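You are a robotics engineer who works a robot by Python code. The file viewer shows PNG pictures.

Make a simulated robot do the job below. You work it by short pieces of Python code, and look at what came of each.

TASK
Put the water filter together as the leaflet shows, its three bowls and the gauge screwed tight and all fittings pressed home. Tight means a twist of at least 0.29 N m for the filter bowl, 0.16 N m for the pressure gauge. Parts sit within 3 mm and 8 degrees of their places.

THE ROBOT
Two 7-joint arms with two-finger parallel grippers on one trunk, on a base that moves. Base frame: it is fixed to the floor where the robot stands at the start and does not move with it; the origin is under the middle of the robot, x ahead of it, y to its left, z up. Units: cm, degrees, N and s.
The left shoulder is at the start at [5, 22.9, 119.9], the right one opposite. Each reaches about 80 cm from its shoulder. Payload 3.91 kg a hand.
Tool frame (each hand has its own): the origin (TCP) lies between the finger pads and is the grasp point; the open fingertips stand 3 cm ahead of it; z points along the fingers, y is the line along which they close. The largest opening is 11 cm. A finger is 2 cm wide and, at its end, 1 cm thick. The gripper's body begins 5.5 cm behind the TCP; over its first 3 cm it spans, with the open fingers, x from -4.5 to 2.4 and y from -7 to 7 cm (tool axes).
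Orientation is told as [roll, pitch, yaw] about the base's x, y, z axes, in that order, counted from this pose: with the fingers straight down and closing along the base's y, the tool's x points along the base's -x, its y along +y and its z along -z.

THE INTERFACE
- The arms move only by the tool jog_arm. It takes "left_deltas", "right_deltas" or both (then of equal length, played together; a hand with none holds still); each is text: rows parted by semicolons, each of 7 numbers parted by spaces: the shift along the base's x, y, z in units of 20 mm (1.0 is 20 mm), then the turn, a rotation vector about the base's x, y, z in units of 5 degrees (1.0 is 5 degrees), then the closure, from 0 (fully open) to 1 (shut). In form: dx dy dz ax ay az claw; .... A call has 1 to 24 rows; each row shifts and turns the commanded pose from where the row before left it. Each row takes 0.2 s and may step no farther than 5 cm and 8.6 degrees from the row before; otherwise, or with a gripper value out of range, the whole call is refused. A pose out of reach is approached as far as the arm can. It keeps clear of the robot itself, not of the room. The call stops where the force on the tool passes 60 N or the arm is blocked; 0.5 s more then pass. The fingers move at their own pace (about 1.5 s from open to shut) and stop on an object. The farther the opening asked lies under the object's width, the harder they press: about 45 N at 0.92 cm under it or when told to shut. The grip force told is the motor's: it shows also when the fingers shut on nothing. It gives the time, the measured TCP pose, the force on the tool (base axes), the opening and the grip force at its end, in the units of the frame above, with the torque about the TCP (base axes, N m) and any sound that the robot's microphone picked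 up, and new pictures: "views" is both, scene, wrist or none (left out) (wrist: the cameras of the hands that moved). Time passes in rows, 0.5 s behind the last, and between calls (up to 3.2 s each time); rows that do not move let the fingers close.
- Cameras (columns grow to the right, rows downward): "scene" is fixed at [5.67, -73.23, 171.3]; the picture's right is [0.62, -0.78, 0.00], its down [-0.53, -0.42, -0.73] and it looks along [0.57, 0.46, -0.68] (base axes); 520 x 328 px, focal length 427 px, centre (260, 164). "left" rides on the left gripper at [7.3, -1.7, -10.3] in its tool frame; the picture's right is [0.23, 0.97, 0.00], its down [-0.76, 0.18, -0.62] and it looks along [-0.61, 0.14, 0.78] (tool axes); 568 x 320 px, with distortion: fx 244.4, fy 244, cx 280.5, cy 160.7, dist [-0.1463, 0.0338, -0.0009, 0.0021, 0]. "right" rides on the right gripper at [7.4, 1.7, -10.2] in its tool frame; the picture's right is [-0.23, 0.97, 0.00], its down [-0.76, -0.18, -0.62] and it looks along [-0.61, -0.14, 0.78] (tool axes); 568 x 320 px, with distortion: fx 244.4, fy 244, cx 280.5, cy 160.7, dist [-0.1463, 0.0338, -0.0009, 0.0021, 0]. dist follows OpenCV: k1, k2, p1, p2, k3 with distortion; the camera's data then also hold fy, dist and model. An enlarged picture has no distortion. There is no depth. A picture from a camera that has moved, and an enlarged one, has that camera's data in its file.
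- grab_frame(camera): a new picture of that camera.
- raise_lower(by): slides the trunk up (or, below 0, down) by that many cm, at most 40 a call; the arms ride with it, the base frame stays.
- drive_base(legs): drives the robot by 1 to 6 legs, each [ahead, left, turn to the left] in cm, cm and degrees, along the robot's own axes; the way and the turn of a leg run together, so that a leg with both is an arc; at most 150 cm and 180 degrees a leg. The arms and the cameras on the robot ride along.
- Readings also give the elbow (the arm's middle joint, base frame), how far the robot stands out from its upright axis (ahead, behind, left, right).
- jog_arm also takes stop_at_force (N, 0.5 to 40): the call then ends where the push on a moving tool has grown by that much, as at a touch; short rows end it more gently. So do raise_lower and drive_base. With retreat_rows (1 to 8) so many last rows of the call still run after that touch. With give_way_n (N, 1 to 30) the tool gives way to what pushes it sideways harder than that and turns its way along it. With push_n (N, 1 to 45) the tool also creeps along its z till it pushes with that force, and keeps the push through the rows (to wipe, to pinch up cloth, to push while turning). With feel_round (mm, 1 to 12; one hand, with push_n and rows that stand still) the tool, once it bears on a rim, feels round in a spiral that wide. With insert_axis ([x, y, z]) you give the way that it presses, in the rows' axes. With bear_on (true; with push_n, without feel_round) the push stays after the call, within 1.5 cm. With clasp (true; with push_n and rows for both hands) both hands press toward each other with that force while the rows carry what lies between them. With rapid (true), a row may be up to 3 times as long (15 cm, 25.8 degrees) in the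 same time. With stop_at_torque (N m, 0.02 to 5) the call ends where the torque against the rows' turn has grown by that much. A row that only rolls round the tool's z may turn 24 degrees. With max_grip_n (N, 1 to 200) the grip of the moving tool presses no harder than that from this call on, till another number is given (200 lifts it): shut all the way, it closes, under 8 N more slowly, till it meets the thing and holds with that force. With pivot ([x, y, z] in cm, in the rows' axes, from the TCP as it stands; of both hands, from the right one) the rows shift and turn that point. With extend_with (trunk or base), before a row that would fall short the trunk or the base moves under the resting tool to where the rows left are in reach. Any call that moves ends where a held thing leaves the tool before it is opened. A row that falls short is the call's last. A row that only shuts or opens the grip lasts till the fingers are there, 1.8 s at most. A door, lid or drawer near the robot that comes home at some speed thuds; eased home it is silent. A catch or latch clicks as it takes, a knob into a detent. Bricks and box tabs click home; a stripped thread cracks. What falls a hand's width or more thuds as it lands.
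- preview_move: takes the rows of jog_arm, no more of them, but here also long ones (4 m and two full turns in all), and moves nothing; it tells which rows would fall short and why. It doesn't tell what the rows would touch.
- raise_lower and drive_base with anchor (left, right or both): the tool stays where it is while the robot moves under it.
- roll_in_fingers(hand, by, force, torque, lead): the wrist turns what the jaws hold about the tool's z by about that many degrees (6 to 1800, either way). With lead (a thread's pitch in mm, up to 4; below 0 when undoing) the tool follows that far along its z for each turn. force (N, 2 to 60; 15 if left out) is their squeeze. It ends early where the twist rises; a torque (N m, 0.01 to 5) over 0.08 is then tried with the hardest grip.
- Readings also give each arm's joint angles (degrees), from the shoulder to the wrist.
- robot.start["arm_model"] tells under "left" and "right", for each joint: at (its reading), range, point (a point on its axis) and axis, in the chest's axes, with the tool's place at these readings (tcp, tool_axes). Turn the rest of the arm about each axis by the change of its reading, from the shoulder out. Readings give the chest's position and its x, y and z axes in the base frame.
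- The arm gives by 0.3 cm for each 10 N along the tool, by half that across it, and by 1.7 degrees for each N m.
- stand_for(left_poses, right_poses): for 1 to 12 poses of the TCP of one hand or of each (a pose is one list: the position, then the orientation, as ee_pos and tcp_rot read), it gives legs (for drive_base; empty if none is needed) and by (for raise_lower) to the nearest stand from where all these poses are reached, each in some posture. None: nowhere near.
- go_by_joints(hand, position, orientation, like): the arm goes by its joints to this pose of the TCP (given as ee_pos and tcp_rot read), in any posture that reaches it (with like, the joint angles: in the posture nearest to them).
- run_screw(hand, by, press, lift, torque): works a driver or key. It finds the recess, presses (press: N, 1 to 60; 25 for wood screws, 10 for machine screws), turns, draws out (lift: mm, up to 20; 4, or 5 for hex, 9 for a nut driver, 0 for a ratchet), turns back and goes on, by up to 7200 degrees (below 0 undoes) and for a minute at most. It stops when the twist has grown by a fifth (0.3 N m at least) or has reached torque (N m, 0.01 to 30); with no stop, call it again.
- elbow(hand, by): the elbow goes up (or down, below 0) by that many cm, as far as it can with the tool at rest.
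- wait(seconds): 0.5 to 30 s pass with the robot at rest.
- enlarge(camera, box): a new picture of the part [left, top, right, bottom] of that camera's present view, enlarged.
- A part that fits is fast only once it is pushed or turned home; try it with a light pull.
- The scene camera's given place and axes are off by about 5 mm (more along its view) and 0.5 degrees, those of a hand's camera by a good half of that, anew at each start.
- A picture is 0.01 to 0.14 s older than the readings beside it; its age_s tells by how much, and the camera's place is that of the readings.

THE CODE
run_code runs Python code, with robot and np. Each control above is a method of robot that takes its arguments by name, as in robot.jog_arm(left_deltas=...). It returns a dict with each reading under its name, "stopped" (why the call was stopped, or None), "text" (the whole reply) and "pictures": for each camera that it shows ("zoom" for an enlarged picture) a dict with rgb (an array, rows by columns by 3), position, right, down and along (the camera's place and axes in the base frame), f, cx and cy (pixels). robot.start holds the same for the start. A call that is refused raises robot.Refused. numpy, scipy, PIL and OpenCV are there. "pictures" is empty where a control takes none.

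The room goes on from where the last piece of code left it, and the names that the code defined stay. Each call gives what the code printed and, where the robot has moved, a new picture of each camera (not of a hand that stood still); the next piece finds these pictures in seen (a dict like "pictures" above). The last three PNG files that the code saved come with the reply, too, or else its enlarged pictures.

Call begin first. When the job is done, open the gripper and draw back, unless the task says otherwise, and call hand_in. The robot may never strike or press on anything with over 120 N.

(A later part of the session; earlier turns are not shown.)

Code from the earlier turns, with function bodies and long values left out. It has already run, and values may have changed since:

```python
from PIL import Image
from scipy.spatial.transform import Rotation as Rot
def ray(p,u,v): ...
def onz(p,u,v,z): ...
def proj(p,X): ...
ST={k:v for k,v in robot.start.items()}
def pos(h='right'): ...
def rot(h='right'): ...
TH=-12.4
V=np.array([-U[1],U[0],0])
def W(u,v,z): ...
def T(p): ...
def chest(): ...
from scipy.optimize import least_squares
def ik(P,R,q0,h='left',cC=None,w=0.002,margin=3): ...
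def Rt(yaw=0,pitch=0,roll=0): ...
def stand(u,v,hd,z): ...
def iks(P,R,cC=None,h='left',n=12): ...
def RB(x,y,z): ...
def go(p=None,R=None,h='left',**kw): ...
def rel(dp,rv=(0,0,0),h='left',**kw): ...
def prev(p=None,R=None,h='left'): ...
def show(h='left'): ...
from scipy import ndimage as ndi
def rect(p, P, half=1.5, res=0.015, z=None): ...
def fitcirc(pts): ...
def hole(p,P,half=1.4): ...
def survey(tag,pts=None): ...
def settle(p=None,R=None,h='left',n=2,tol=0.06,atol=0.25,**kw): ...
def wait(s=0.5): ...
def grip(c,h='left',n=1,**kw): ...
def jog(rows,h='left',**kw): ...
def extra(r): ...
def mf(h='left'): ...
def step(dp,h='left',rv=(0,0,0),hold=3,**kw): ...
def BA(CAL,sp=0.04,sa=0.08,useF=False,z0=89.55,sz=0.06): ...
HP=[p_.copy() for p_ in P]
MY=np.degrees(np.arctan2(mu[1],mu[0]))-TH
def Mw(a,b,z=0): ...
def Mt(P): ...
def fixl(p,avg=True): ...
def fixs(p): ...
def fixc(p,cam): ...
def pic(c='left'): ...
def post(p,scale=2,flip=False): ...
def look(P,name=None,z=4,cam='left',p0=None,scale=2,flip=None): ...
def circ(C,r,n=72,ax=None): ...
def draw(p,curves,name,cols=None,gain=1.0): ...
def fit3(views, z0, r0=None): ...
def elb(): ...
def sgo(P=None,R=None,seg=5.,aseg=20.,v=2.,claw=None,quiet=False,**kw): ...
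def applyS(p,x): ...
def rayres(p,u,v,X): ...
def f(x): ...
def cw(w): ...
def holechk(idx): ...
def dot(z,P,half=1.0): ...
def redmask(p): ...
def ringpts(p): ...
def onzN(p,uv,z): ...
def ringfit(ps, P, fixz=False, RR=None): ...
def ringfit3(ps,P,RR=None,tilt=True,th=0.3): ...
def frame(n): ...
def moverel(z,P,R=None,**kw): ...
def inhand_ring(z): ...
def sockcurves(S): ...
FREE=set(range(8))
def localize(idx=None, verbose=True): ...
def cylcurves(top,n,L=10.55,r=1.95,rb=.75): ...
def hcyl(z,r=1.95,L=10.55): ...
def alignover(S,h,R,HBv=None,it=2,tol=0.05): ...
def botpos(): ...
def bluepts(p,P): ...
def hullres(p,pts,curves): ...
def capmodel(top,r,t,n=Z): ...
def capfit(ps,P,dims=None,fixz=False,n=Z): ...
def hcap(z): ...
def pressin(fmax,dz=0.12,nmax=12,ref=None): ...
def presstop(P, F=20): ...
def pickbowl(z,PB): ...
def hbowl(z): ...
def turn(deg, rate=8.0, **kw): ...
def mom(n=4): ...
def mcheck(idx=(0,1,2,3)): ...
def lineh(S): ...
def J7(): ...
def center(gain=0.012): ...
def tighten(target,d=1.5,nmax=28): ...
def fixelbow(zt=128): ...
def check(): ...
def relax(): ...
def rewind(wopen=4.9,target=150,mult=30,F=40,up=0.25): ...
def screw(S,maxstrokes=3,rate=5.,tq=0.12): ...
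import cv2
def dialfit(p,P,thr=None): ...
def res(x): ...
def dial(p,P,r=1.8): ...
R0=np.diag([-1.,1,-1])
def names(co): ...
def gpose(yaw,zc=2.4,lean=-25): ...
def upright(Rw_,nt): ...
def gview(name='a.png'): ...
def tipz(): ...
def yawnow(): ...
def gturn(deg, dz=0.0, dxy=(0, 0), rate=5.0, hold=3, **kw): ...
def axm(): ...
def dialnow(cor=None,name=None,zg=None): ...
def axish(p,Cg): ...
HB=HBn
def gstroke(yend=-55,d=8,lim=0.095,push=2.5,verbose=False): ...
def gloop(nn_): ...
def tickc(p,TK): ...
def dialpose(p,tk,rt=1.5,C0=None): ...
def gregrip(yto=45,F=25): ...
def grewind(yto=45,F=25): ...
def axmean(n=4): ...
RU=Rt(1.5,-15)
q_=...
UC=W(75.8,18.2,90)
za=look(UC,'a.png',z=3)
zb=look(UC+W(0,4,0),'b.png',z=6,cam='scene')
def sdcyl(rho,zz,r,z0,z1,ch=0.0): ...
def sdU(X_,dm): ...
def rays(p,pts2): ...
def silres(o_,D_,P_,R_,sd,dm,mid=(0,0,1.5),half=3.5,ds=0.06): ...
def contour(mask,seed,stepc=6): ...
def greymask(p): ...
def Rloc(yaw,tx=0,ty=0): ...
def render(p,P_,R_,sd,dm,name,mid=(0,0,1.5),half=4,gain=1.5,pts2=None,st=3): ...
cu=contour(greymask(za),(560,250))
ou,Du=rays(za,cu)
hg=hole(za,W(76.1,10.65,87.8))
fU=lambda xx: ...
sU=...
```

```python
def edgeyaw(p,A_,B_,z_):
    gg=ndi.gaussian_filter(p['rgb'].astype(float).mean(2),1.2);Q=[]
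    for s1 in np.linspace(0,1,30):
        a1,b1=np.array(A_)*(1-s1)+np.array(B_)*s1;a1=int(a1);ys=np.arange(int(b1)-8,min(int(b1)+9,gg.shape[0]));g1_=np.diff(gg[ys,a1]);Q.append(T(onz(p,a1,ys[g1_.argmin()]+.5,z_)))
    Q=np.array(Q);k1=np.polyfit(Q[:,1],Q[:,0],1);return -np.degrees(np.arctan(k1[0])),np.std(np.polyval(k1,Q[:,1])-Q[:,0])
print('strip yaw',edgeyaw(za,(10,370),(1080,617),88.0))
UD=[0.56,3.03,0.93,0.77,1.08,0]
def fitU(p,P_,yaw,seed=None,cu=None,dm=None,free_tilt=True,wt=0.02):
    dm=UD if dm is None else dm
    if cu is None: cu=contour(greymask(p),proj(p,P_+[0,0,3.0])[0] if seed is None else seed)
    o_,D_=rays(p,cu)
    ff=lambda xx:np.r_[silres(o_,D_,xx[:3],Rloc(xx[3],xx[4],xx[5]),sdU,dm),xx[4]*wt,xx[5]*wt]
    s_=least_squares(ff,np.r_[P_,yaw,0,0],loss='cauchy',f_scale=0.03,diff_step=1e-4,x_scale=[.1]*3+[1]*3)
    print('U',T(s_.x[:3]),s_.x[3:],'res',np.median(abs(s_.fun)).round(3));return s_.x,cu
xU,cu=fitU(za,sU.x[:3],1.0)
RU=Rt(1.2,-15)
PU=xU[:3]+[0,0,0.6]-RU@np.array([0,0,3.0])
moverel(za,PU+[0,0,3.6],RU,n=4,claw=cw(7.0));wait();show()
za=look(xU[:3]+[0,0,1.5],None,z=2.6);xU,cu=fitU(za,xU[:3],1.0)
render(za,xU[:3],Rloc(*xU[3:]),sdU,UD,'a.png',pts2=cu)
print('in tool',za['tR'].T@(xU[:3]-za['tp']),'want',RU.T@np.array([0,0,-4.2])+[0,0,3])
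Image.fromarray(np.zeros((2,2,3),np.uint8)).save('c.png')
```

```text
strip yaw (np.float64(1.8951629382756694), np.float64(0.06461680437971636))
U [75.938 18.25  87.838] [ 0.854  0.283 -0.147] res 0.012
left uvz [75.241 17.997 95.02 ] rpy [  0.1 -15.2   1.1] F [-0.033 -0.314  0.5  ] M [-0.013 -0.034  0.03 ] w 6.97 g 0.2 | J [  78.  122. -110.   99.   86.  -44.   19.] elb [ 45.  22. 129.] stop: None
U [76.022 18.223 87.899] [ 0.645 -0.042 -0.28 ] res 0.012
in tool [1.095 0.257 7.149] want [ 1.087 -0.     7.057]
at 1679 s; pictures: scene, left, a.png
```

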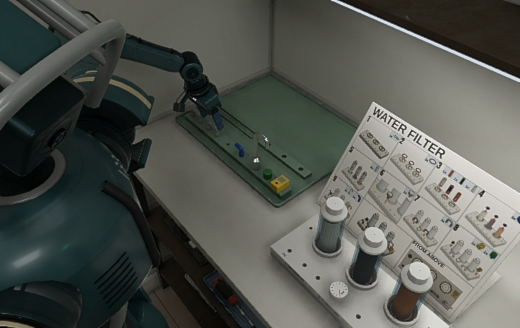

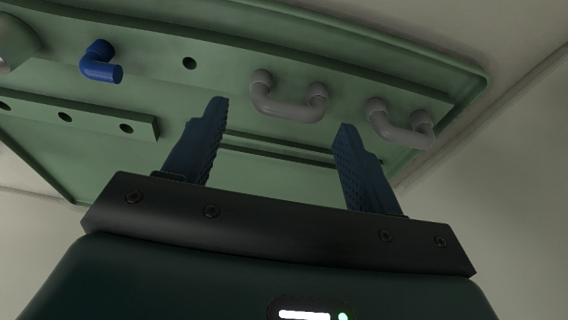

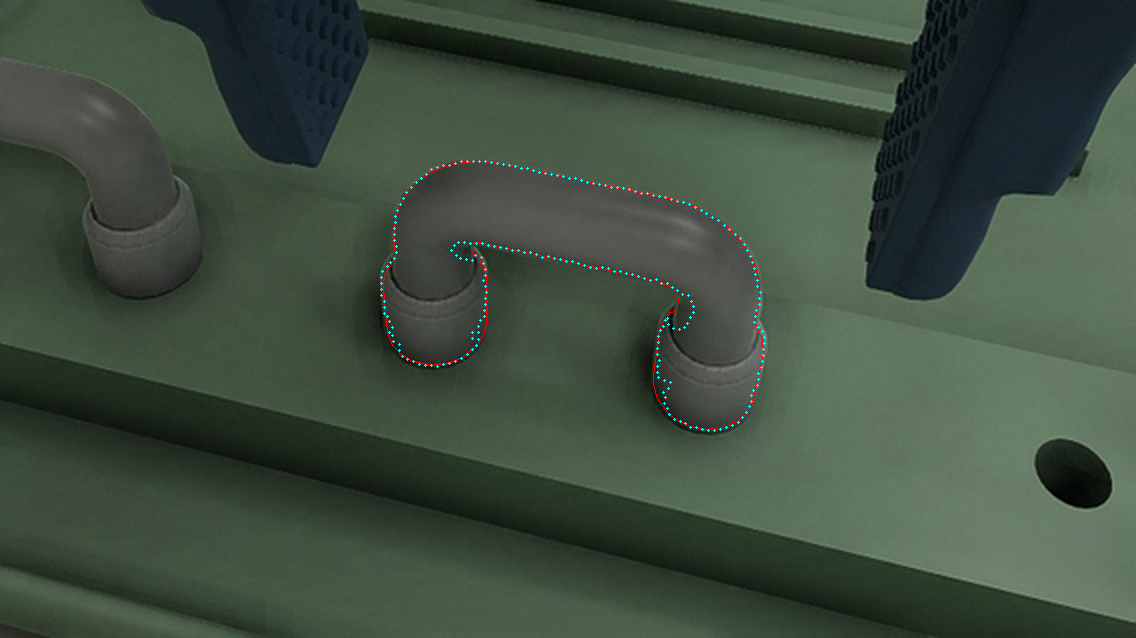

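```python
PU=xU[:3]+[0,0,0.6]-RU@np.array([0,0,3.0])
e_=PU-za['tp'];rel([e_[0],e_[1],0],n=1,claw=cw(6.8));rel([0,0,e_[2]],n=8,stop_at_force=4);wait();show()
za=look(xU[:3]+[0,0,1.5],None,z=2.4);xU,cu=fitU(za,xU[:3],1.0)
render(za,xU[:3],Rloc(*xU[3:]),sdU,UD,'a.png',pts2=cu)
lo_=za['tR'].T@(xU[:3]-za['tp']);print('in tool',lo_,'want',RU.T@np.array([0,0,-0.6])+[0,0,3])
if abs(lo_[1])>0.08 and abs(lo_[1])<0.4: rel(za['tR'][:,1]*lo_[1]*0.7,n=1)
grip(1.0,n=2,max_grip_n=25);step([0,0,0]);show();print(mf())
zb=look(xU[:3]+[0,0,1.5],'b.png',z=2.4)
Image.fromarray(np.zeros((2,2,3),np.uint8)).save('c.png')
```

```text
left uvz [75.103 18.345 91.41 ] rpy [  0.1 -15.2   1.1] F [ 0.25  0.26 -0.2 ] M [-0.029 -0.006  0.   ] w 6.75 g 0.0 | J [  79.  118. -118.   94.   87.  -37.   19.] elb [ 47.  22. 129.] stop: None
U [76.097 18.218 87.71 ] [ 0.462 -0.186  3.067] res 0.034
in tool [-0.033 -0.165  3.807] want [ 0.155 -0.     3.58 ]
left uvz [75.039 18.311 91.35 ] rpy [  0.1 -15.2   1.1] F [-0.348 -0.281  1.2  ] M [-0.025 -0.026 -0.01 ] w 5.67 g 21.9 | J [  79.  118. -118.   95.   86.  -37.   20.] elb [ 47.  22. 129.] stop: None
[-0.267  0.003 -0.2  ]
at 1685 s; pictures: scene, left, a.png, b.png
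```

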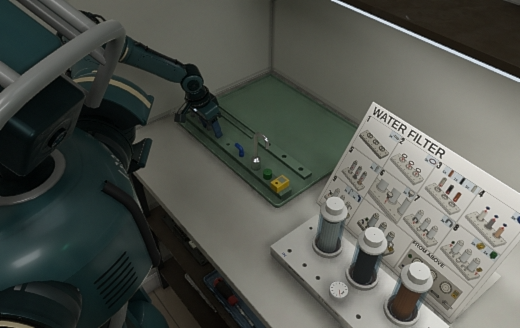

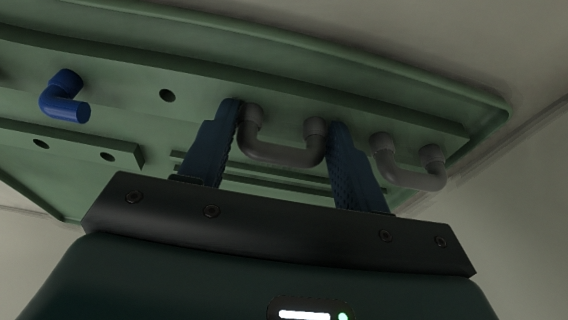

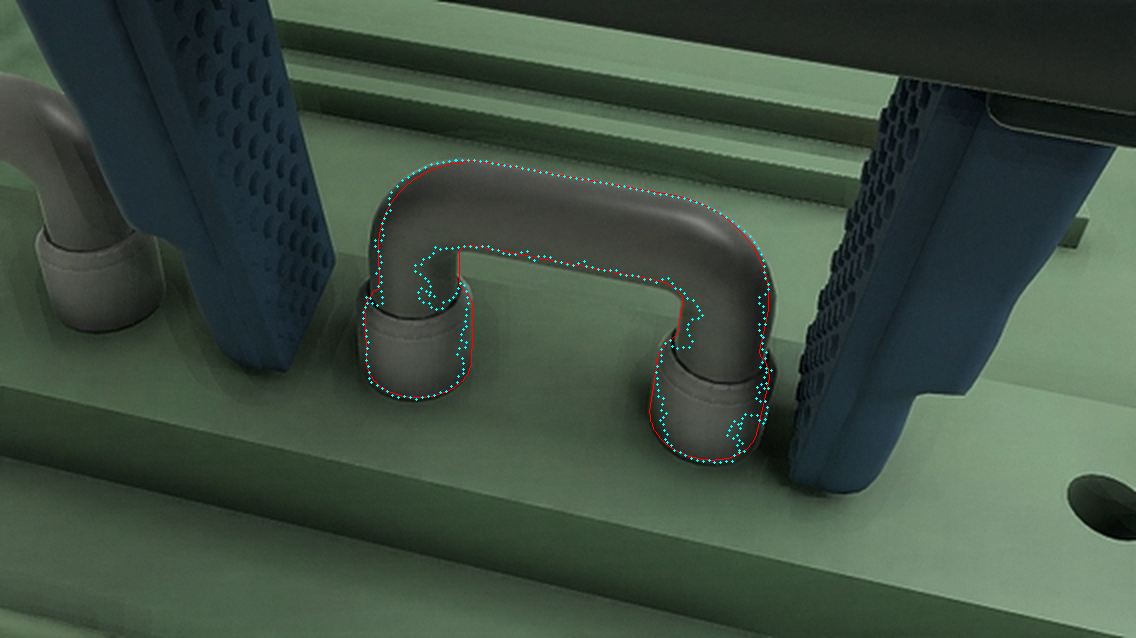

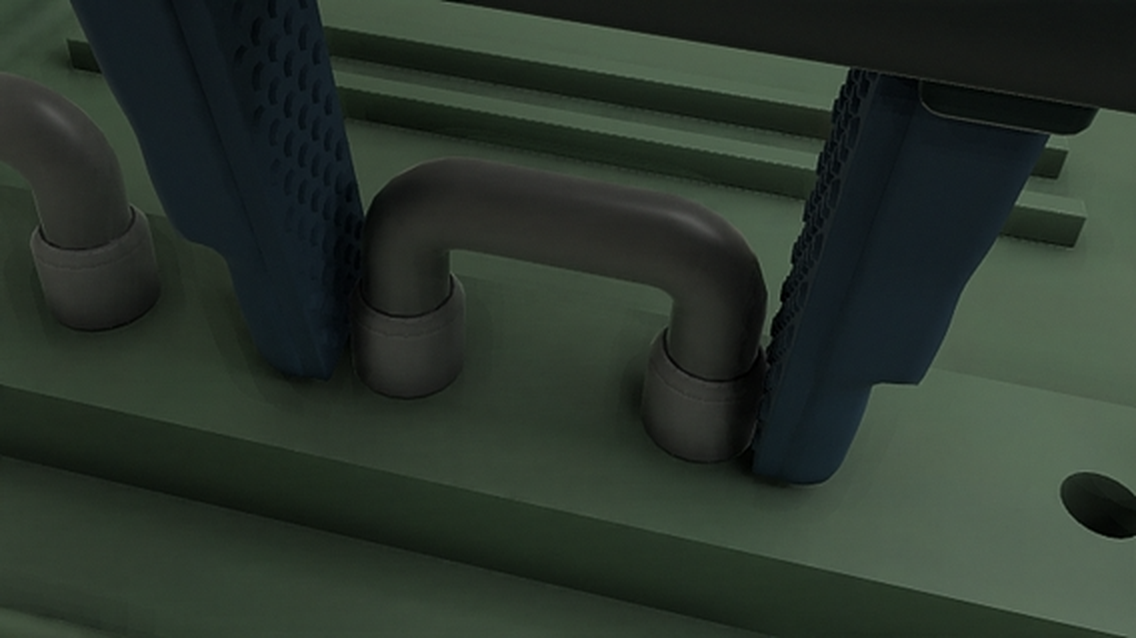

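```python
pk_=pic()
rel([0,0,1.5],n=6,stop_at_force=10);show()
rel([0,0,3.5],n=4);wait()
zs1=look(xU[:3]+[0,0,2.5],'a.png',z=1.8)
hA,hB=[hole(zs1,xU[:3]*[1,1,0]+[0,0,87.85]+s1*2.1*V) for s1 in (1,-1)]
if hA and hB: print(T(hA[0]),hA[1],T(hB[0]),hB[1],np.linalg.norm(hA[0]-hB[0]))
sgo(W(68,9,100),RU)
sgo(W(68,-18,100),RU)
RUM=Rt(MY,-15)
sgo(W(62,-27,100),RUM)
sgo(Mw(-1.5,7.9,8.0),RUM);wait()
za=look(pos('left')+rot('left')@np.array([0.1,0,3]),'b.png',z=2.6)
Image.fromarray(np.zeros((2,2,3),np.uint8)).save('c.png')
```

```text
left uvz [75.035 18.187 93.   ] rpy [  0.1 -15.1   1.1] F [ 0.229  0.357 -0.8  ] M [ 0.002 -0.01  -0.06 ] w 5.67 g 21.6 | J [  78.  120. -115.   96.   87.  -40.   19.] elb [ 46.  22. 128.] stop: None
[75.916 20.238 87.85 ] 0.5306825495748203 [75.955 16.034 87.85 ] 0.5296477971557992 4.204336566545554
left uvz [ 68.028   8.936 100.1  ] rpy [ -0.2 -15.    1.3] F [ 0.031 -0.607 -0.1  ] M [ 0.012 -0.008 -0.04 ] w 5.67 g 22.3 | J [  72.  132. -102.  127.   74.  -52.   42.] elb [ 40.  22. 132.] stop: None
left uvz [ 67.883 -18.065  99.8  ] rpy [ -0.1 -15.    1.4] F [ 0.422 -0.522  0.4  ] M [ 0.008  0.012 -0.02 ] w 5.67 g 21.8 | J [ 78.  82. -97. 134.  60. -79.  98.] elb [ 63.  11. 125.] stop: None
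left uvz [ 61.977 -26.735 100.04 ] rpy [  0.4 -14.8  -0.4] F [ 0.076  0.119 -0.1  ] M [-0.02  -0.004 -0.03 ] w 5.67 g 22.0 | J [ 81.  60. -98. 134.  62. -89. 116.] elb [ 68.   1. 123.] stop: None
left uvz [ 62.61  -37.111  97.38 ] rpy [  0.  -15.1  -0.2] F [-0.193  0.879 -0.2  ] M [-0.027 -0.016  0.02 ] w 5.67 g 21.9 | J [ 78.  39. -97. 115.  62. -88. 118.] elb [ 69. -10. 121.] stop: None
at 1703 s; pictures: scene, left, a.png, b.png
```

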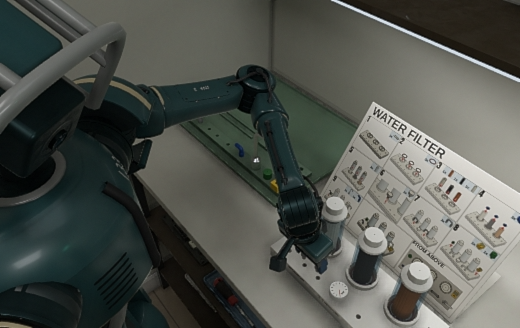

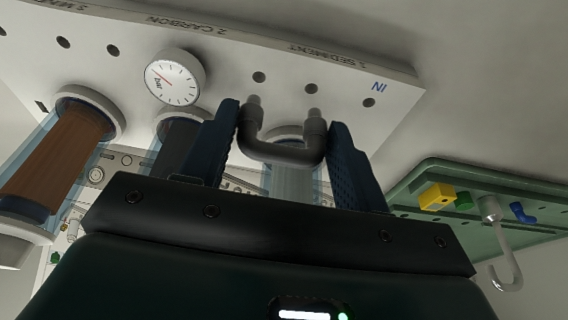

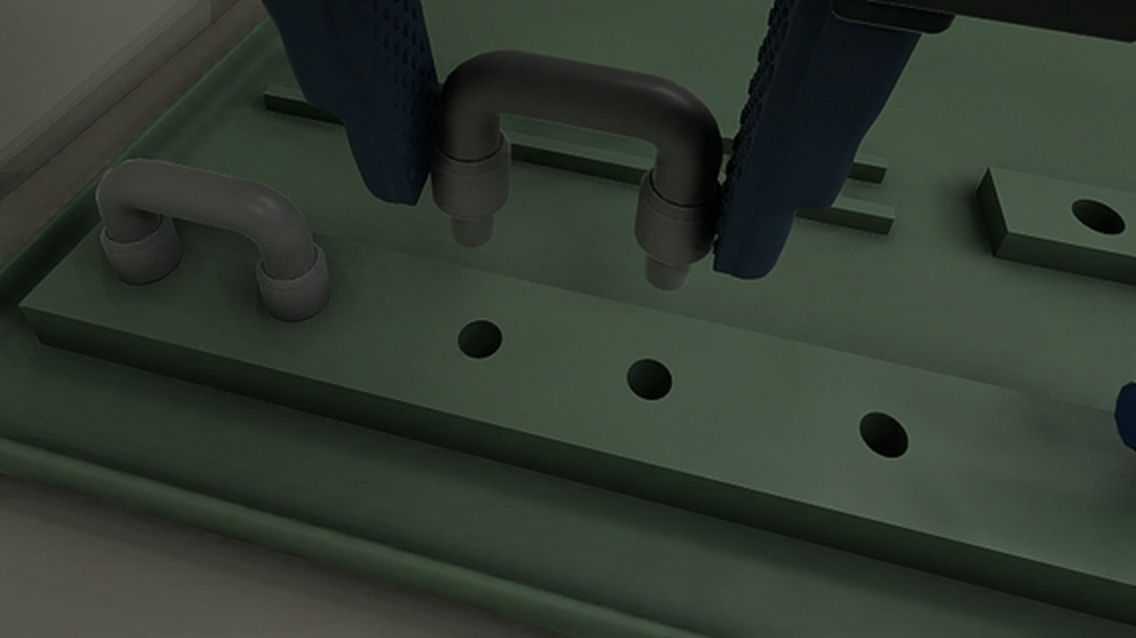

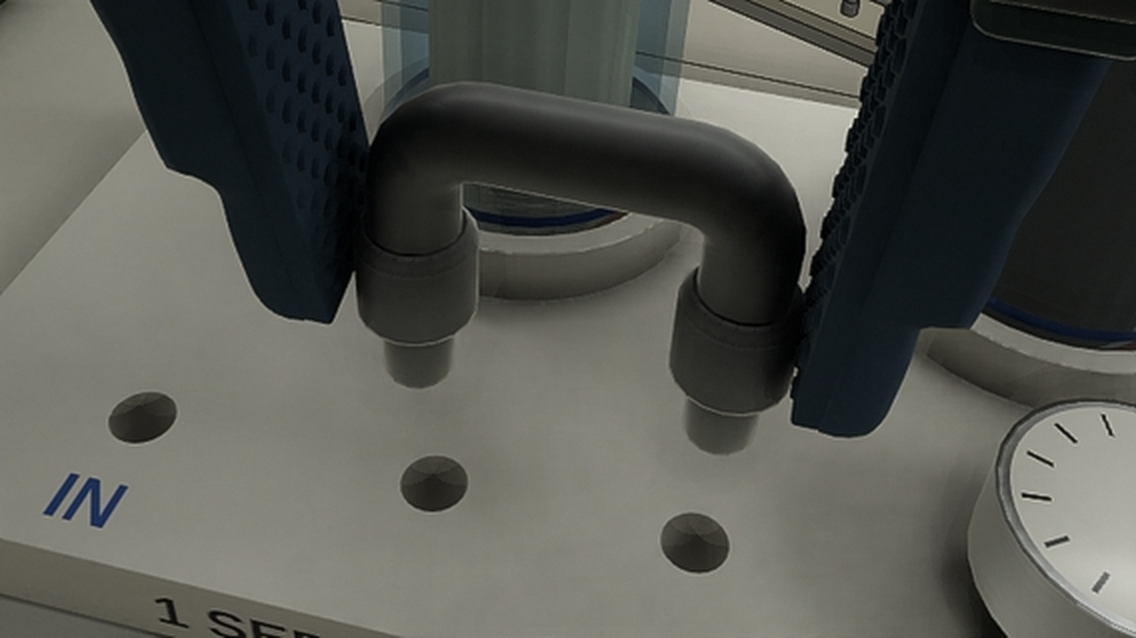

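```python
def raysf(p,pts2):
    H_,W_=p['rgb'].shape[:2];o_,Da=rays(p,[(0,0),(W_,0),(0,H_)]);Da=Da/(Da@p['along'])[:,None];pts2=np.asarray(pts2,float)
    D_=Da[0]+(pts2[:,:1]/W_)*(Da[1]-Da[0])+(pts2[:,1:]/H_)*(Da[2]-Da[0]);return o_,D_/np.linalg.norm(D_,axis=1)[:,None]
def silpts(p,P_,R_,sd,dm,mid,half,st=5,every=7):
    H_,W_=p['rgb'].shape[:2];yy,xx=np.mgrid[0:H_:st,0:W_:st];o_,D_=raysf(p,np.c_[xx.ravel(),yy.ravel()])
    cm=P_+R_@np.array(mid)-o_;idx=np.nonzero(np.linalg.norm(np.cross(D_,cm),axis=1)<half+0.5)[0];d=np.ones(len(D_))
    for k1 in range(0,len(idx),4000): d[idx[k1:k1+4000]]=silres(o_,D_[idx[k1:k1+4000]],P_,R_,sd,dm,mid,half,0.1)
    d=ndi.map_coordinates(d.reshape(yy.shape),np.mgrid[0:H_,0:W_]/st,order=1,mode='nearest');ds_=ndi.gaussian_filter(d,2);gy,gx=np.gradient(ds_)
    cs=np.vstack([c_1[:,0,:][::every] for c_1 in cv2.findContours((d<0).astype(np.uint8),cv2.RETR_LIST,cv2.CHAIN_APPROX_NONE)[0]])
    cs=cs[(cs[:,0]>12)&(cs[:,0]<W_-12)&(cs[:,1]>12)&(cs[:,1]<H_-12)]
    nr=np.c_[gx[cs[:,1],cs[:,0]],gy[cs[:,1],cs[:,0]]];nr/=np.linalg.norm(nr,axis=1)[:,None]+1e-9
    return cs.astype(float),nr
def findedges(p,cs,nr,rngp=10,thr=0.035):
    im_=np.log(ndi.gaussian_filter(p['rgb'].astype(float),(1,1,0))+8);ss_=np.arange(-rngp,rngp+.1,.5)
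    X_=cs[:,None,:]+ss_[None,:,None]*nr[:,None,:]
    pr=np.stack([ndi.map_coordinates(im_[...,k1],[X_[...,1],X_[...,0]],order=1) for k1 in range(3)],-1)
    dd=pr[:,2:]-pr[:,:-2];g_=np.sqrt((dd.mean(-1))**2+9*((dd-dd.mean(-1,keepdims=True))**2).mean(-1))
    k1=(g_*np.exp(-(ss_[1:-1]/rngp)**2*0.7)).argmax(1);ok=(g_[np.arange(len(cs)),k1]>thr)&(k1>0)&(k1<g_.shape[1]-1)
    return (cs+ss_[1:-1][k1][:,None]*nr)[ok]
def edgefit(ps,P_,R_,sd,dm,fd=(),mid=(0,0,1.2),half=3.8,rr3=(12,7,5),wt=0.01,wp=0.0,wd=0.0,names=None,keep=None,gain=1.4):
    ps=ps if isinstance(ps,list) else [ps];dm=np.array(dm,float);fd=list(fd);Pi,Ri,di=P_.copy(),R_.copy(),dm.copy()
    for rg_ in rr3:
        E_=[findedges(p,*silpts(p,P_,R_,sd,dm,mid,half),rg_) for p in ps]
        if keep: E_=[e1[keep(k1,e1)] for k1,e1 in enumerate(E_)]
        OD=[raysf(p,e1) for p,e1 in zip(ps,E_)]
        def un(xx):
            d2=dm.copy();d2[fd]=d2[fd]+xx[6:];return P_+xx[:3],Rot.from_rotvec(xx[3:6],degrees=True).as_matrix()@R_,d2
        def ff(xx):
            P1,R1,d2=un(xx)
            return np.r_[np.concatenate([silres(o_,D_,P1,R1,sd,d2,mid,half) for o_,D_ in OD]),Rot.from_matrix(R1@Ri.T).as_rotvec(degrees=True)*wt,(P1-Pi)*wp,(d2-di)[fd]*wd]
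        def jac(xx):
            f0=ff(xx);hs=[.01]*3+[.2]*3+[.01]*len(fd);return np.array([(ff(xx+np.eye(len(xx))[k1]*hs[k1])-f0)/hs[k1] for k1 in range(len(xx))]).T
        s_=least_squares(ff,np.zeros(6+len(fd)),jac=jac,loss='cauchy',f_scale=0.02,x_scale=[.1]*3+[1]*3+[.1]*len(fd),max_nfev=25)
        P_,R_,dm=un(s_.x)
    print('fit: n',[len(e1) for e1 in E_],'med res %.3f'%np.median(abs(s_.fun)),'dims',dm.round(3))
    if names:
        for p,e1,nm_ in zip(ps,E_,names): render(p,P_,R_,sd,dm,nm_,mid,half,gain,e1)
    return P_,R_,dm
def ang(R_):
    e1=Rot.from_matrix(R_).as_euler('xyz',degrees=True);e1[2]=(e1[2]-TH+180)%360-180;return e1
def dummy(n='c.png'): Image.fromarray(np.zeros((2,2,3),np.uint8)).save(n)
cor,p0,n_=localize();zq=cor(za)
Pi_=pk_['tR'].T@((hA[0]+hB[0])/2+[0,0,0.03]-pk_['tp']);Ri_=pk_['tR'].T@Rloc(0.55)
UD=[0.56,3.03,0.93,0.77,1.08,1.0]
P1,R1,UD1=edgefit(zq,zq['tp']+zq['tR']@Pi_,zq['tR']@Ri_,sdU,UD,fd=(0,1,2,3,4,5),wd=0.1,names=['a.png'])
print('prior',Pi_,'fit',zq['tR'].T@(P1-zq['tp']),'ang',ang(R1),'prior',ang(zq['tR']@Ri_),Mt(P1))
dummy()
```

```text
loc [0, 1, 2, 4, 5] [0.044 0.027 0.053] [-0.097  0.007  0.024] cost 1.3
fit: n [187] med res 0.010 dims [0.59  3.113 0.953 0.705 1.335 1.063]
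prior [ 0.038 -0.172  3.541] fit [ 0.146 -0.098  3.484] ang [-0.981 -1.96  -2.237] prior [-0.131  0.011 -0.753] [-0.562  7.8    4.549]
at 1703 s; pictures: a.png
```

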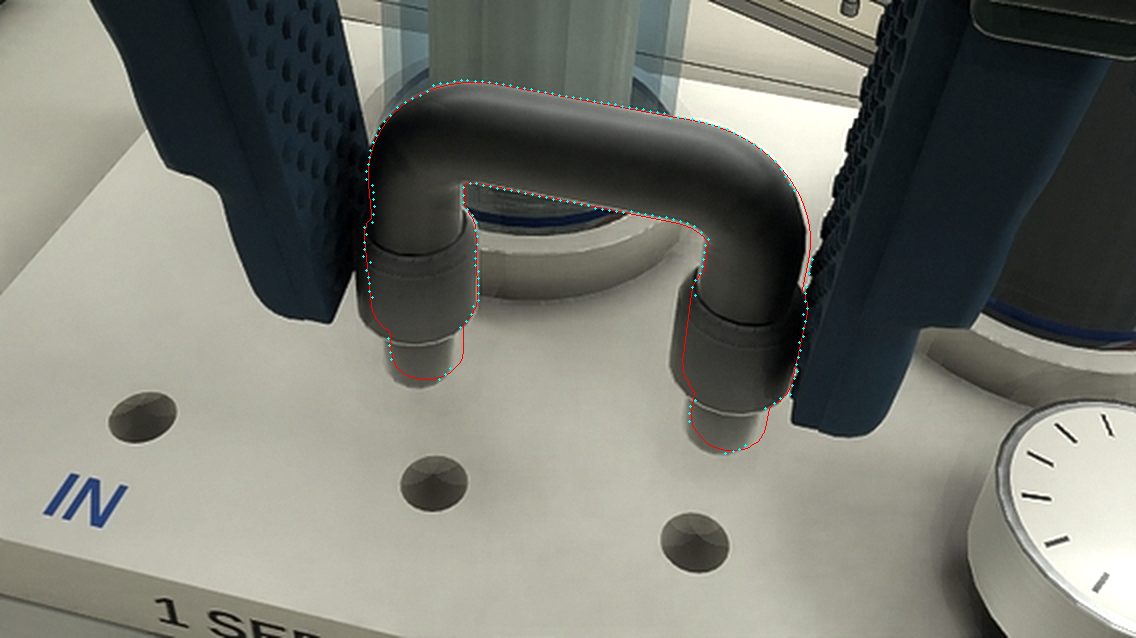

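```python
def sdU(X_,dm):
    rt,H_,rb,rc_,hc,Ls,rs,chs,chc=dm[:9];x_,y_,z_=X_[...,0],abs(X_[...,1]),X_[...,2]
    qx,qy=y_-(2.1-rb),z_-(H_-rb)
    d2=np.hypot(np.maximum(qx,0),np.maximum(qy,0))+np.minimum(np.maximum(qx,qy),0)-rb
    d=np.maximum(np.hypot(d2,x_)-rt,0.4-z_);rho=np.hypot(x_,y_-2.1)
    d=np.minimum(d,sdcyl(rho,z_,rc_,0,hc,chc))
    if Ls>0: d=np.minimum(d,sdcyl(rho,z_,rs,-Ls,0.1,chs))
    return d
Pi_[1]=0
UD=[0.57,3.03,0.93,0.78,1.1,1.1,0.47,0.09,0.08]
P1,R1,_=edgefit(zq,zq['tp']+zq['tR']@Pi_,zq['tR']@Ri_,sdU,UD,rr3=(12,),wt=0.05)
P1,R1,UD1=edgefit(zq,P1,R1,sdU,UD,fd=range(9),wd=0.1,rr3=(8,5,4),names=['a.png'])
print('prior',Pi_,'fit',zq['tR'].T@(P1-zq['tp']),'ang',ang(R1),'prior',ang(zq['tR']@Ri_),Mt(P1))
dummy()
```

```text
fit: n [229] med res 0.012 dims [0.57 3.03 0.93 0.78 1.1  1.1  0.47 0.09 0.08]
fit: n [241] med res 0.005 dims [0.583 3.084 0.934 0.788 1.269 1.22  0.44  0.098 0.108]
prior [0.038 0.    3.541] fit [ 0.128 -0.007  3.579] ang [-0.066  0.434 -0.736] prior [-0.131  0.011 -0.753] [-0.521  7.892  4.461]
at 1703 s; pictures: a.png
```

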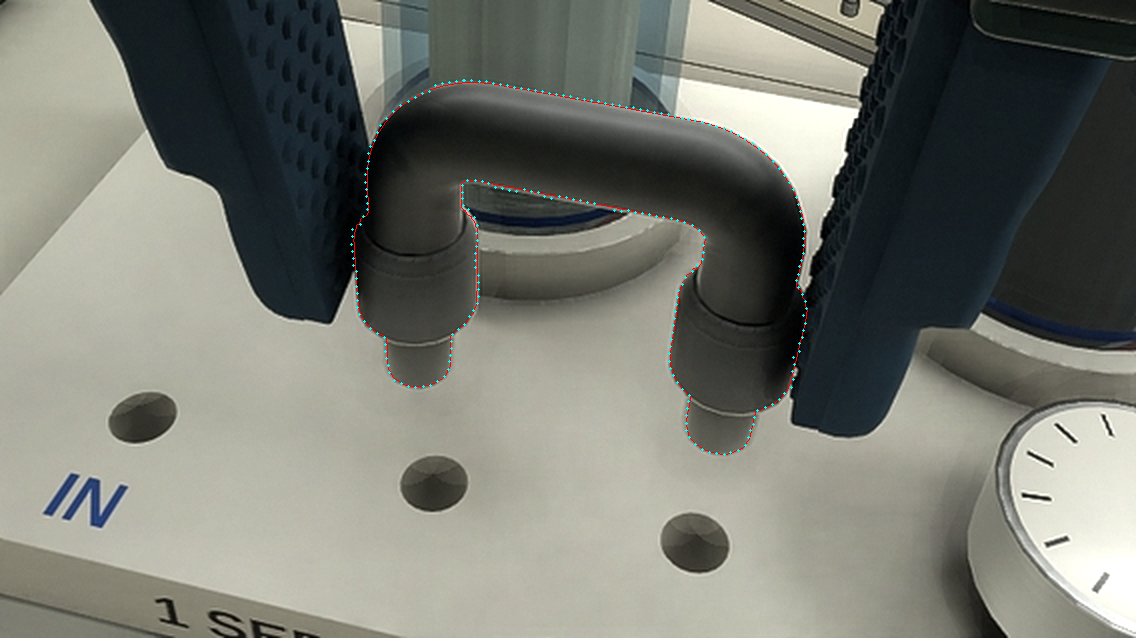

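```python
UD=list(UD1)
def sethand(zq,P1,R1,Ls):
    global OP,OR,HB
    OP=zq['tR'].T@(P1-zq['tp']);OR=zq['tR'].T@R1;HB=OP+OR@np.array([0,0,-Ls])
def servo(S_,h_,Rw_,it=3,tol=0.04,gain=0.65):
    for i_ in range(it+1):
        cor,p0,n_=localize(verbose=False)
        e1=S_+[0,0,h_]-(p0['tp']+p0['tR']@HB);ea=Rot.from_matrix(Rw_@p0['tR'].T).as_rotvec(degrees=True)
        print('  n',n_,'err',T(e1),ea)
        if i_==it or (np.linalg.norm(e1[:2])<tol and abs(e1[2])<0.15 and np.linalg.norm(ea)<0.5): break
        if np.linalg.norm(ea)>0.5 or np.linalg.norm(e1)>0.5: moverel(p0,S_+[0,0,h_]-Rw_@HB,Rw_,n=3)
        else: rel(e1*gain,n=1)
        wait()
    return cor,p0
sethand(zq,P1,R1,UD[5])
SU=(HP[1]+HP[2])/2;RW=Rloc(MY)@OR.T;print(ang(RW@R0))
cor,p0=servo(SU,1.2,RW,it=1)
cor,p0=servo(SU,0.3,RW,it=3)
zq=cor(look(SU+[0,0,1.7],None,z=2.8))
P1,R1,_=edgefit(zq,zq['tp']+zq['tR']@OP,zq['tR']@OR,sdU,UD,rr3=(6,4),names=['a.png'])
print('tips',Mt(P1+R1@np.array([0,2.1,-UD[5]])),Mt(P1+R1@np.array([0,-2.1,-UD[5]])),ang(R1),Mt(HP[1]),Mt(HP[2]));show()
dummy()
```

```text
[ -0.029 -15.608   0.197]
  n 5 err [ 0.53   0.005 -2.052] [-0.034 -0.438  0.355]
  n 3 err [ 0.03   0.143 -0.021] [ 0.319 -0.087  0.308]
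  n 3 err [ 0.031  0.143 -0.921] [ 0.318 -0.087  0.308]
  n 2 err [-0.008 -0.053  0.116] [-0.351  0.108 -0.108]
  n 2 err [-0.01  -0.063 -0.027] [-0.368  0.088 -0.138]
  n 2 err [ 0.05   0.013 -0.015] [-0.368  0.093 -0.138]
fit: n [259] med res 0.007 dims [0.583 3.084 0.934 0.788 1.269 1.22  0.44  0.098 0.108]
tips [-0.068  9.99   0.305] [-0.059  5.79   0.279] [ 0.361  0.291 -0.267] [ 0.001  9.999 -0.012] [ 0.     5.8   -0.012]
left uvz [ 63.088 -37.19   94.65 ] rpy [  0.5 -15.6   0.2] F [-0.598 -0.541 -0.7  ] M [-0.012  0.008 -0.01 ] w 5.67 g 21.9 | J [ 75.  38. -98. 112.  58. -86. 118.] elb [ 69. -10. 119.] stop: None
at 1708 s; pictures: scene, left, a.png
```

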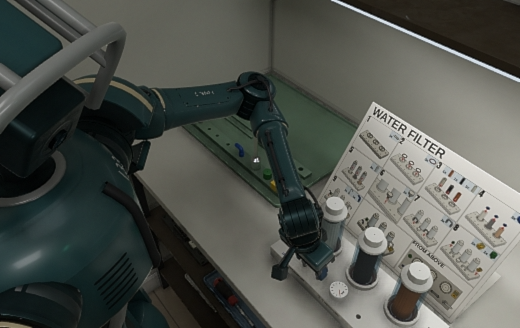

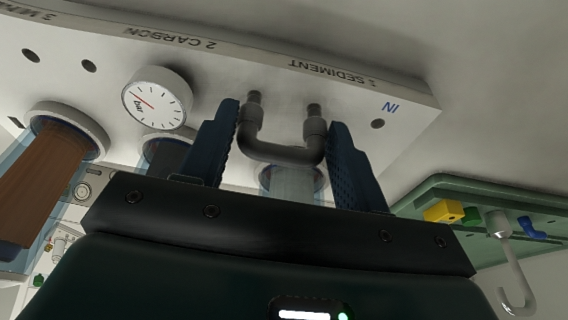

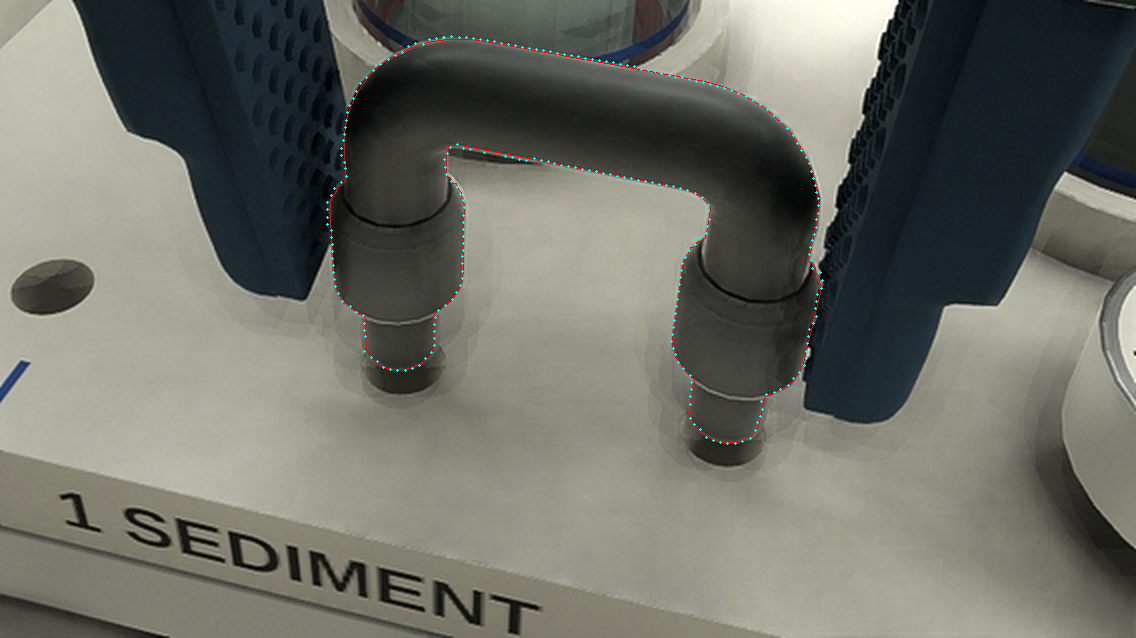

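```python
def insert(fmax=12,dz=0.12,nmax=20,dxy=(0,0)):
    step(W(dxy[0],dxy[1],0),hold=3)
    for i_ in range(nmax):
        f_=mf();lat=np.linalg.norm(f_[:2])>1.5
        step(W(f_[0]*0.008*lat,f_[1]*0.008*lat,-dz));print('  tip',tipz(),'F',mf(),'M',T(ST['left_moment']).round(2),ST['stopped'] or '')
        if mf()[2]>fmax or ST['stopped'] or np.linalg.norm(mf()[:2])>12:break
FREE-={1,2}
insert(10,dxy=(0.04,0))
za=look(SU+[0,0,1.7],'a.png',z=2.8);dummy()
```

```text
tip [-0.042  7.872  0.178] F [ 0.057  0.115 -0.08 ] M [-0.02 -0.02 -0.01] 
  tip [-0.073  7.783  0.148] F [ 0.129  0.11  -0.16 ] M [ 0.    0.   -0.01] 
  tip [0.064 7.855 0.028] F [-0.419 -0.051 -0.24 ] M [0.02 0.   0.01] 
  tip [-0.018  7.898 -0.052] F [-0.023 -0.036  0.3  ] M [-0.03  0.03  0.01] 
  tip [-0.033  7.967 -0.252] F [-0.307  0.281  0.01 ] M [ 0.03  0.02 -0.02] 
  tip [-0.06   7.897 -0.321] F [ 0.726 -0.137  0.33 ] M [-0.03 -0.03 -0.03] 
  tip [-0.253  7.953 -0.518] F [ 1.607 -0.978  0.53 ] M [-0.04 -0.09 -0.03] 
  tip [-0.211  7.94  -0.714] F [ 0.842 -0.757  0.21 ] M [-0.02 -0.04 -0.01] 
  tip [-0.126  7.836 -0.774] F [ 0.448 -0.127  0.26 ] M [-0.02 -0.05 -0.03] 
  tip [-0.073  7.898 -0.883] F [ 0.029 -0.925  0.38 ] M [-0.01 -0.01 -0.01] 
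  tip [-0.101  7.994 -0.984] F [ 0.049 -0.317  0.09 ] M [-0.04 -0.02  0.  ] 
  tip [ 0.01   7.977 -0.991] F [ 1.138 -1.357  0.64 ] M [-0.08 -0.03 -0.01] 
  tip [-0.102  7.99  -1.191] F [ 0.384 -0.817  0.28 ] M [-0.02  0.01  0.  ] 
  >> heard: snap
  tip [-0.084  7.939 -1.223] F [0.93 0.01 2.17] M [-0.08 -0.01  0.  ] 
  tip [-0.075  7.939 -1.221] F [1.122 0.625 5.21 ] M [-0.12  0.   -0.01] 
  tip [-0.067  7.931 -1.22 ] F [0.599 1.514 7.49 ] M [-0.   -0.07  0.  ] 
  tip [-0.067  7.931 -1.22 ] F [-0.545  3.505  9.99 ] M [-0.07 -0.02  0.01] 
  tip [-0.067  7.931 -1.23 ] F [-2.     2.765 11.55 ] M [ 0.02 -0.04  0.  ]
at 1725 s; pictures: scene, left, a.png
```

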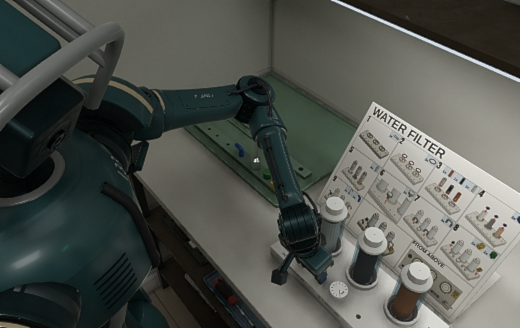

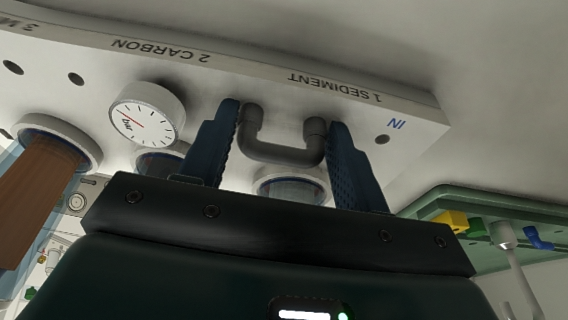

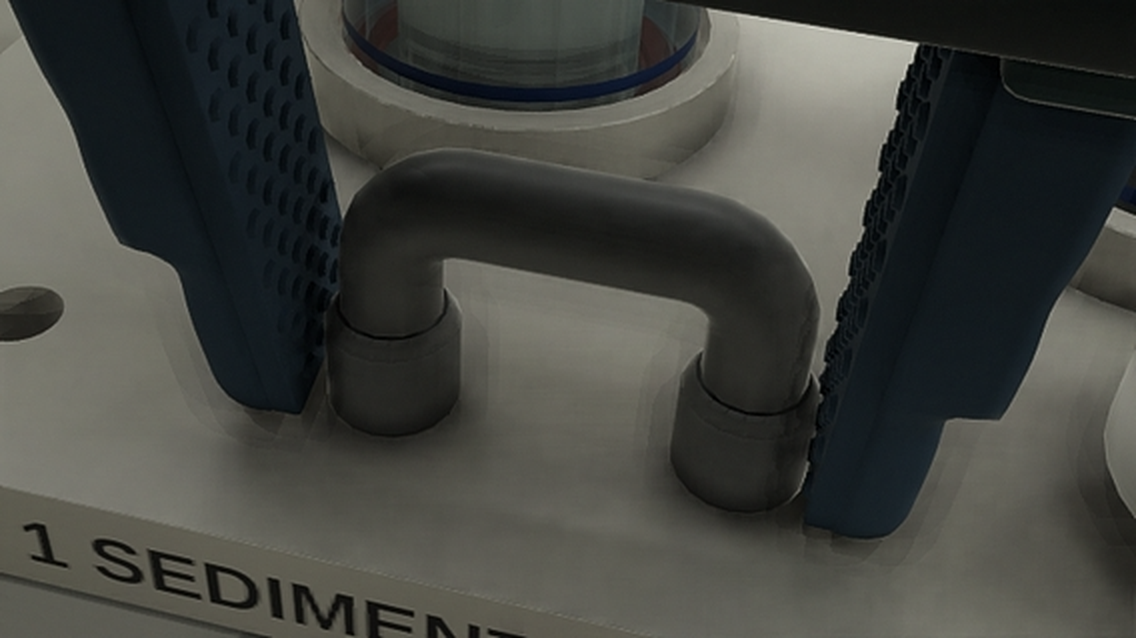

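```python
def pulltest(fp=3.0,nmax=12):
    f_=mf();step(W(f_[0]*0.012,f_[1]*0.012,max(0,f_[2]-2)*0.04));z0_=tipz()[2]
    for i_ in range(nmax):
        f_=mf();step(W(f_[0]*0.008,f_[1]*0.008,0.07),hold=4);print('  pull',tipz()[2].round(2),mf())
        if mf()[2]<-fp or tipz()[2]>z0_+0.35:break
    held=mf()[2]<-fp
    for i_ in range(8):
        if mf()[2]>3:break
        f_=mf();step(W(f_[0]*0.008,f_[1]*0.008,-0.12))
    print('held' if held else 'NOT HELD',tipz(),mf());return held
insert(17,nmax=4)
ok_=pulltest()
if ok_:
    step([0,0,0.1],hold=1);grip(cw(6.6),n=2);rel([0,0,4.5],n=6,stop_at_force=5);wait();show()
    cor,p0,n_=localize();zq=cor(look(SU+[0,0,1.5],None,z=3))
    P1,R1,_=edgefit(zq,SU,Rloc(MY),sdU,UD[:5]+[0]+UD[6:],rr3=(8,5),names=['a.png']);print(Mt(P1),ang(R1))
dummy()
```

```text
tip [-0.067  7.931 -1.23 ] F [-2.185  2.673 13.56 ] M [ 0.02 -0.04  0.01] 
  tip [-0.061  7.929 -1.227] F [-0.747  1.72  15.2  ] M [ 0.04 -0.05  0.  ] 
  tip [-0.076  7.807 -1.213] F [-0.962  2.512 18.57 ] M [ 0.07 -0.12  0.  ] 
  pull -1.21 [-0.528 -1.14   4.31 ]
  pull -1.21 [-0.869 -1.635  2.38 ]
  pull -1.21 [-1.565 -2.986  0.01 ]
  pull -1.21 [-1.148 -3.396 -1.78 ]
  pull -1.21 [-1.171 -4.036 -4.12 ]
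held [-0.106  7.821 -1.213] [-0.473  1.268  4.95 ]
left uvz [ 62.971 -37.359  97.33 ] rpy [  0.2 -15.7   0.1] F [ 0.162 -0.272  0.6  ] M [ 0.018 -0.037  0.   ] w 6.57 g 0.0 | J [ 78.  39. -96. 114.  62. -88. 118.] elb [ 69. -10. 121.] stop: None
loc [0, 4] [ 0.09   0.105 -0.078] [-0.038  0.002  0.112] cost 2.2
fit: n [206] med res 0.005 dims [0.583 3.084 0.934 0.788 1.269 0.    0.44  0.098 0.108]
[-0.005  7.884 -0.082] [ 0.036  0.29  -0.24 ]
at 1742 s; pictures: scene, left, a.png
```

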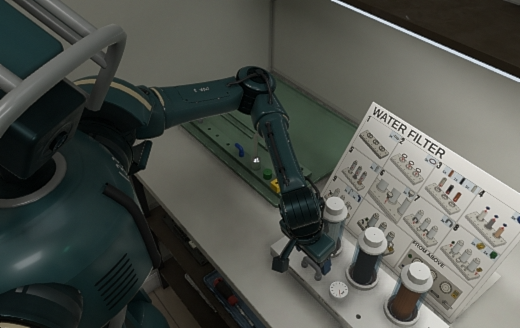

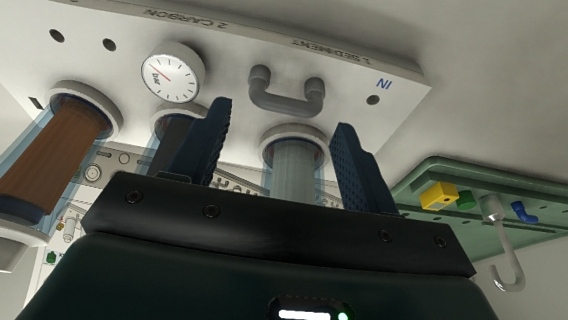

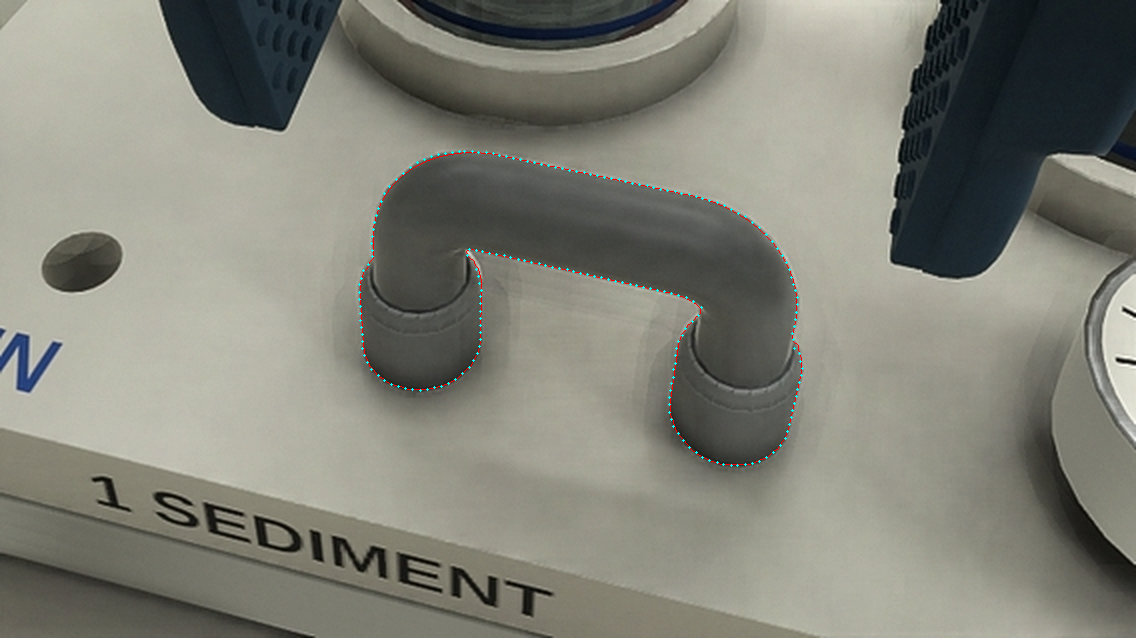

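```python
sgo(W(62,-27,100),RUM,claw=cw(7.0),quiet=True)
RU=Rt(0.7,-15)
sgo(W(68,-18,100),RU,quiet=True)
sgo(W(68,9,100),RU,quiet=True)
sgo(W(74,24,97),RU)
U2=W(75.85,27.4,87.85)
sgo(U2+[0,0,4.2]-RU@np.array([0,0,3.0]),RU);wait()
za=look(U2+[0,0,1.5],None,z=2.6)
UD0=UD[:5]+[0]+UD[6:]
P1,R1,_=edgefit(za,U2,Rloc(0.6),sdU,UD0,rr3=(22,12,6,4),names=['a.png'],wt=0.03);print(T(P1),ang(R1))
zb=look(pos('left')+[0,0,6],'b.png',z=3,cam='scene');dummy()
```

```text
left uvz [74.14  23.888 96.83 ] rpy [ -0.3 -15.    0.6] F [0.012 0.412 0.3  ] M [-0.005 -0.022  0.   ] w 6.97 g 0.0 | J [  77.  126. -109.   91.   98.  -46.    2.] elb [ 43.  22. 130.] stop: None
left uvz [74.996 27.445 95.05 ] rpy [  0.  -14.7   0.4] F [0.293 0.064 0.1  ] M [0. 0. 0.] w 6.97 g 0.0 | J [  81.  123. -114.   80.  103.  -46.   -8.] elb [ 44.  22. 128.] stop: None
fit: n [165] med res 0.006 dims [0.583 3.084 0.934 0.788 1.269 0.    0.44  0.098 0.108]
[75.701 27.214 87.886] [ 0.067 -0.066  0.616]
at 1759 s; pictures: scene, left, a.png, b.png
```

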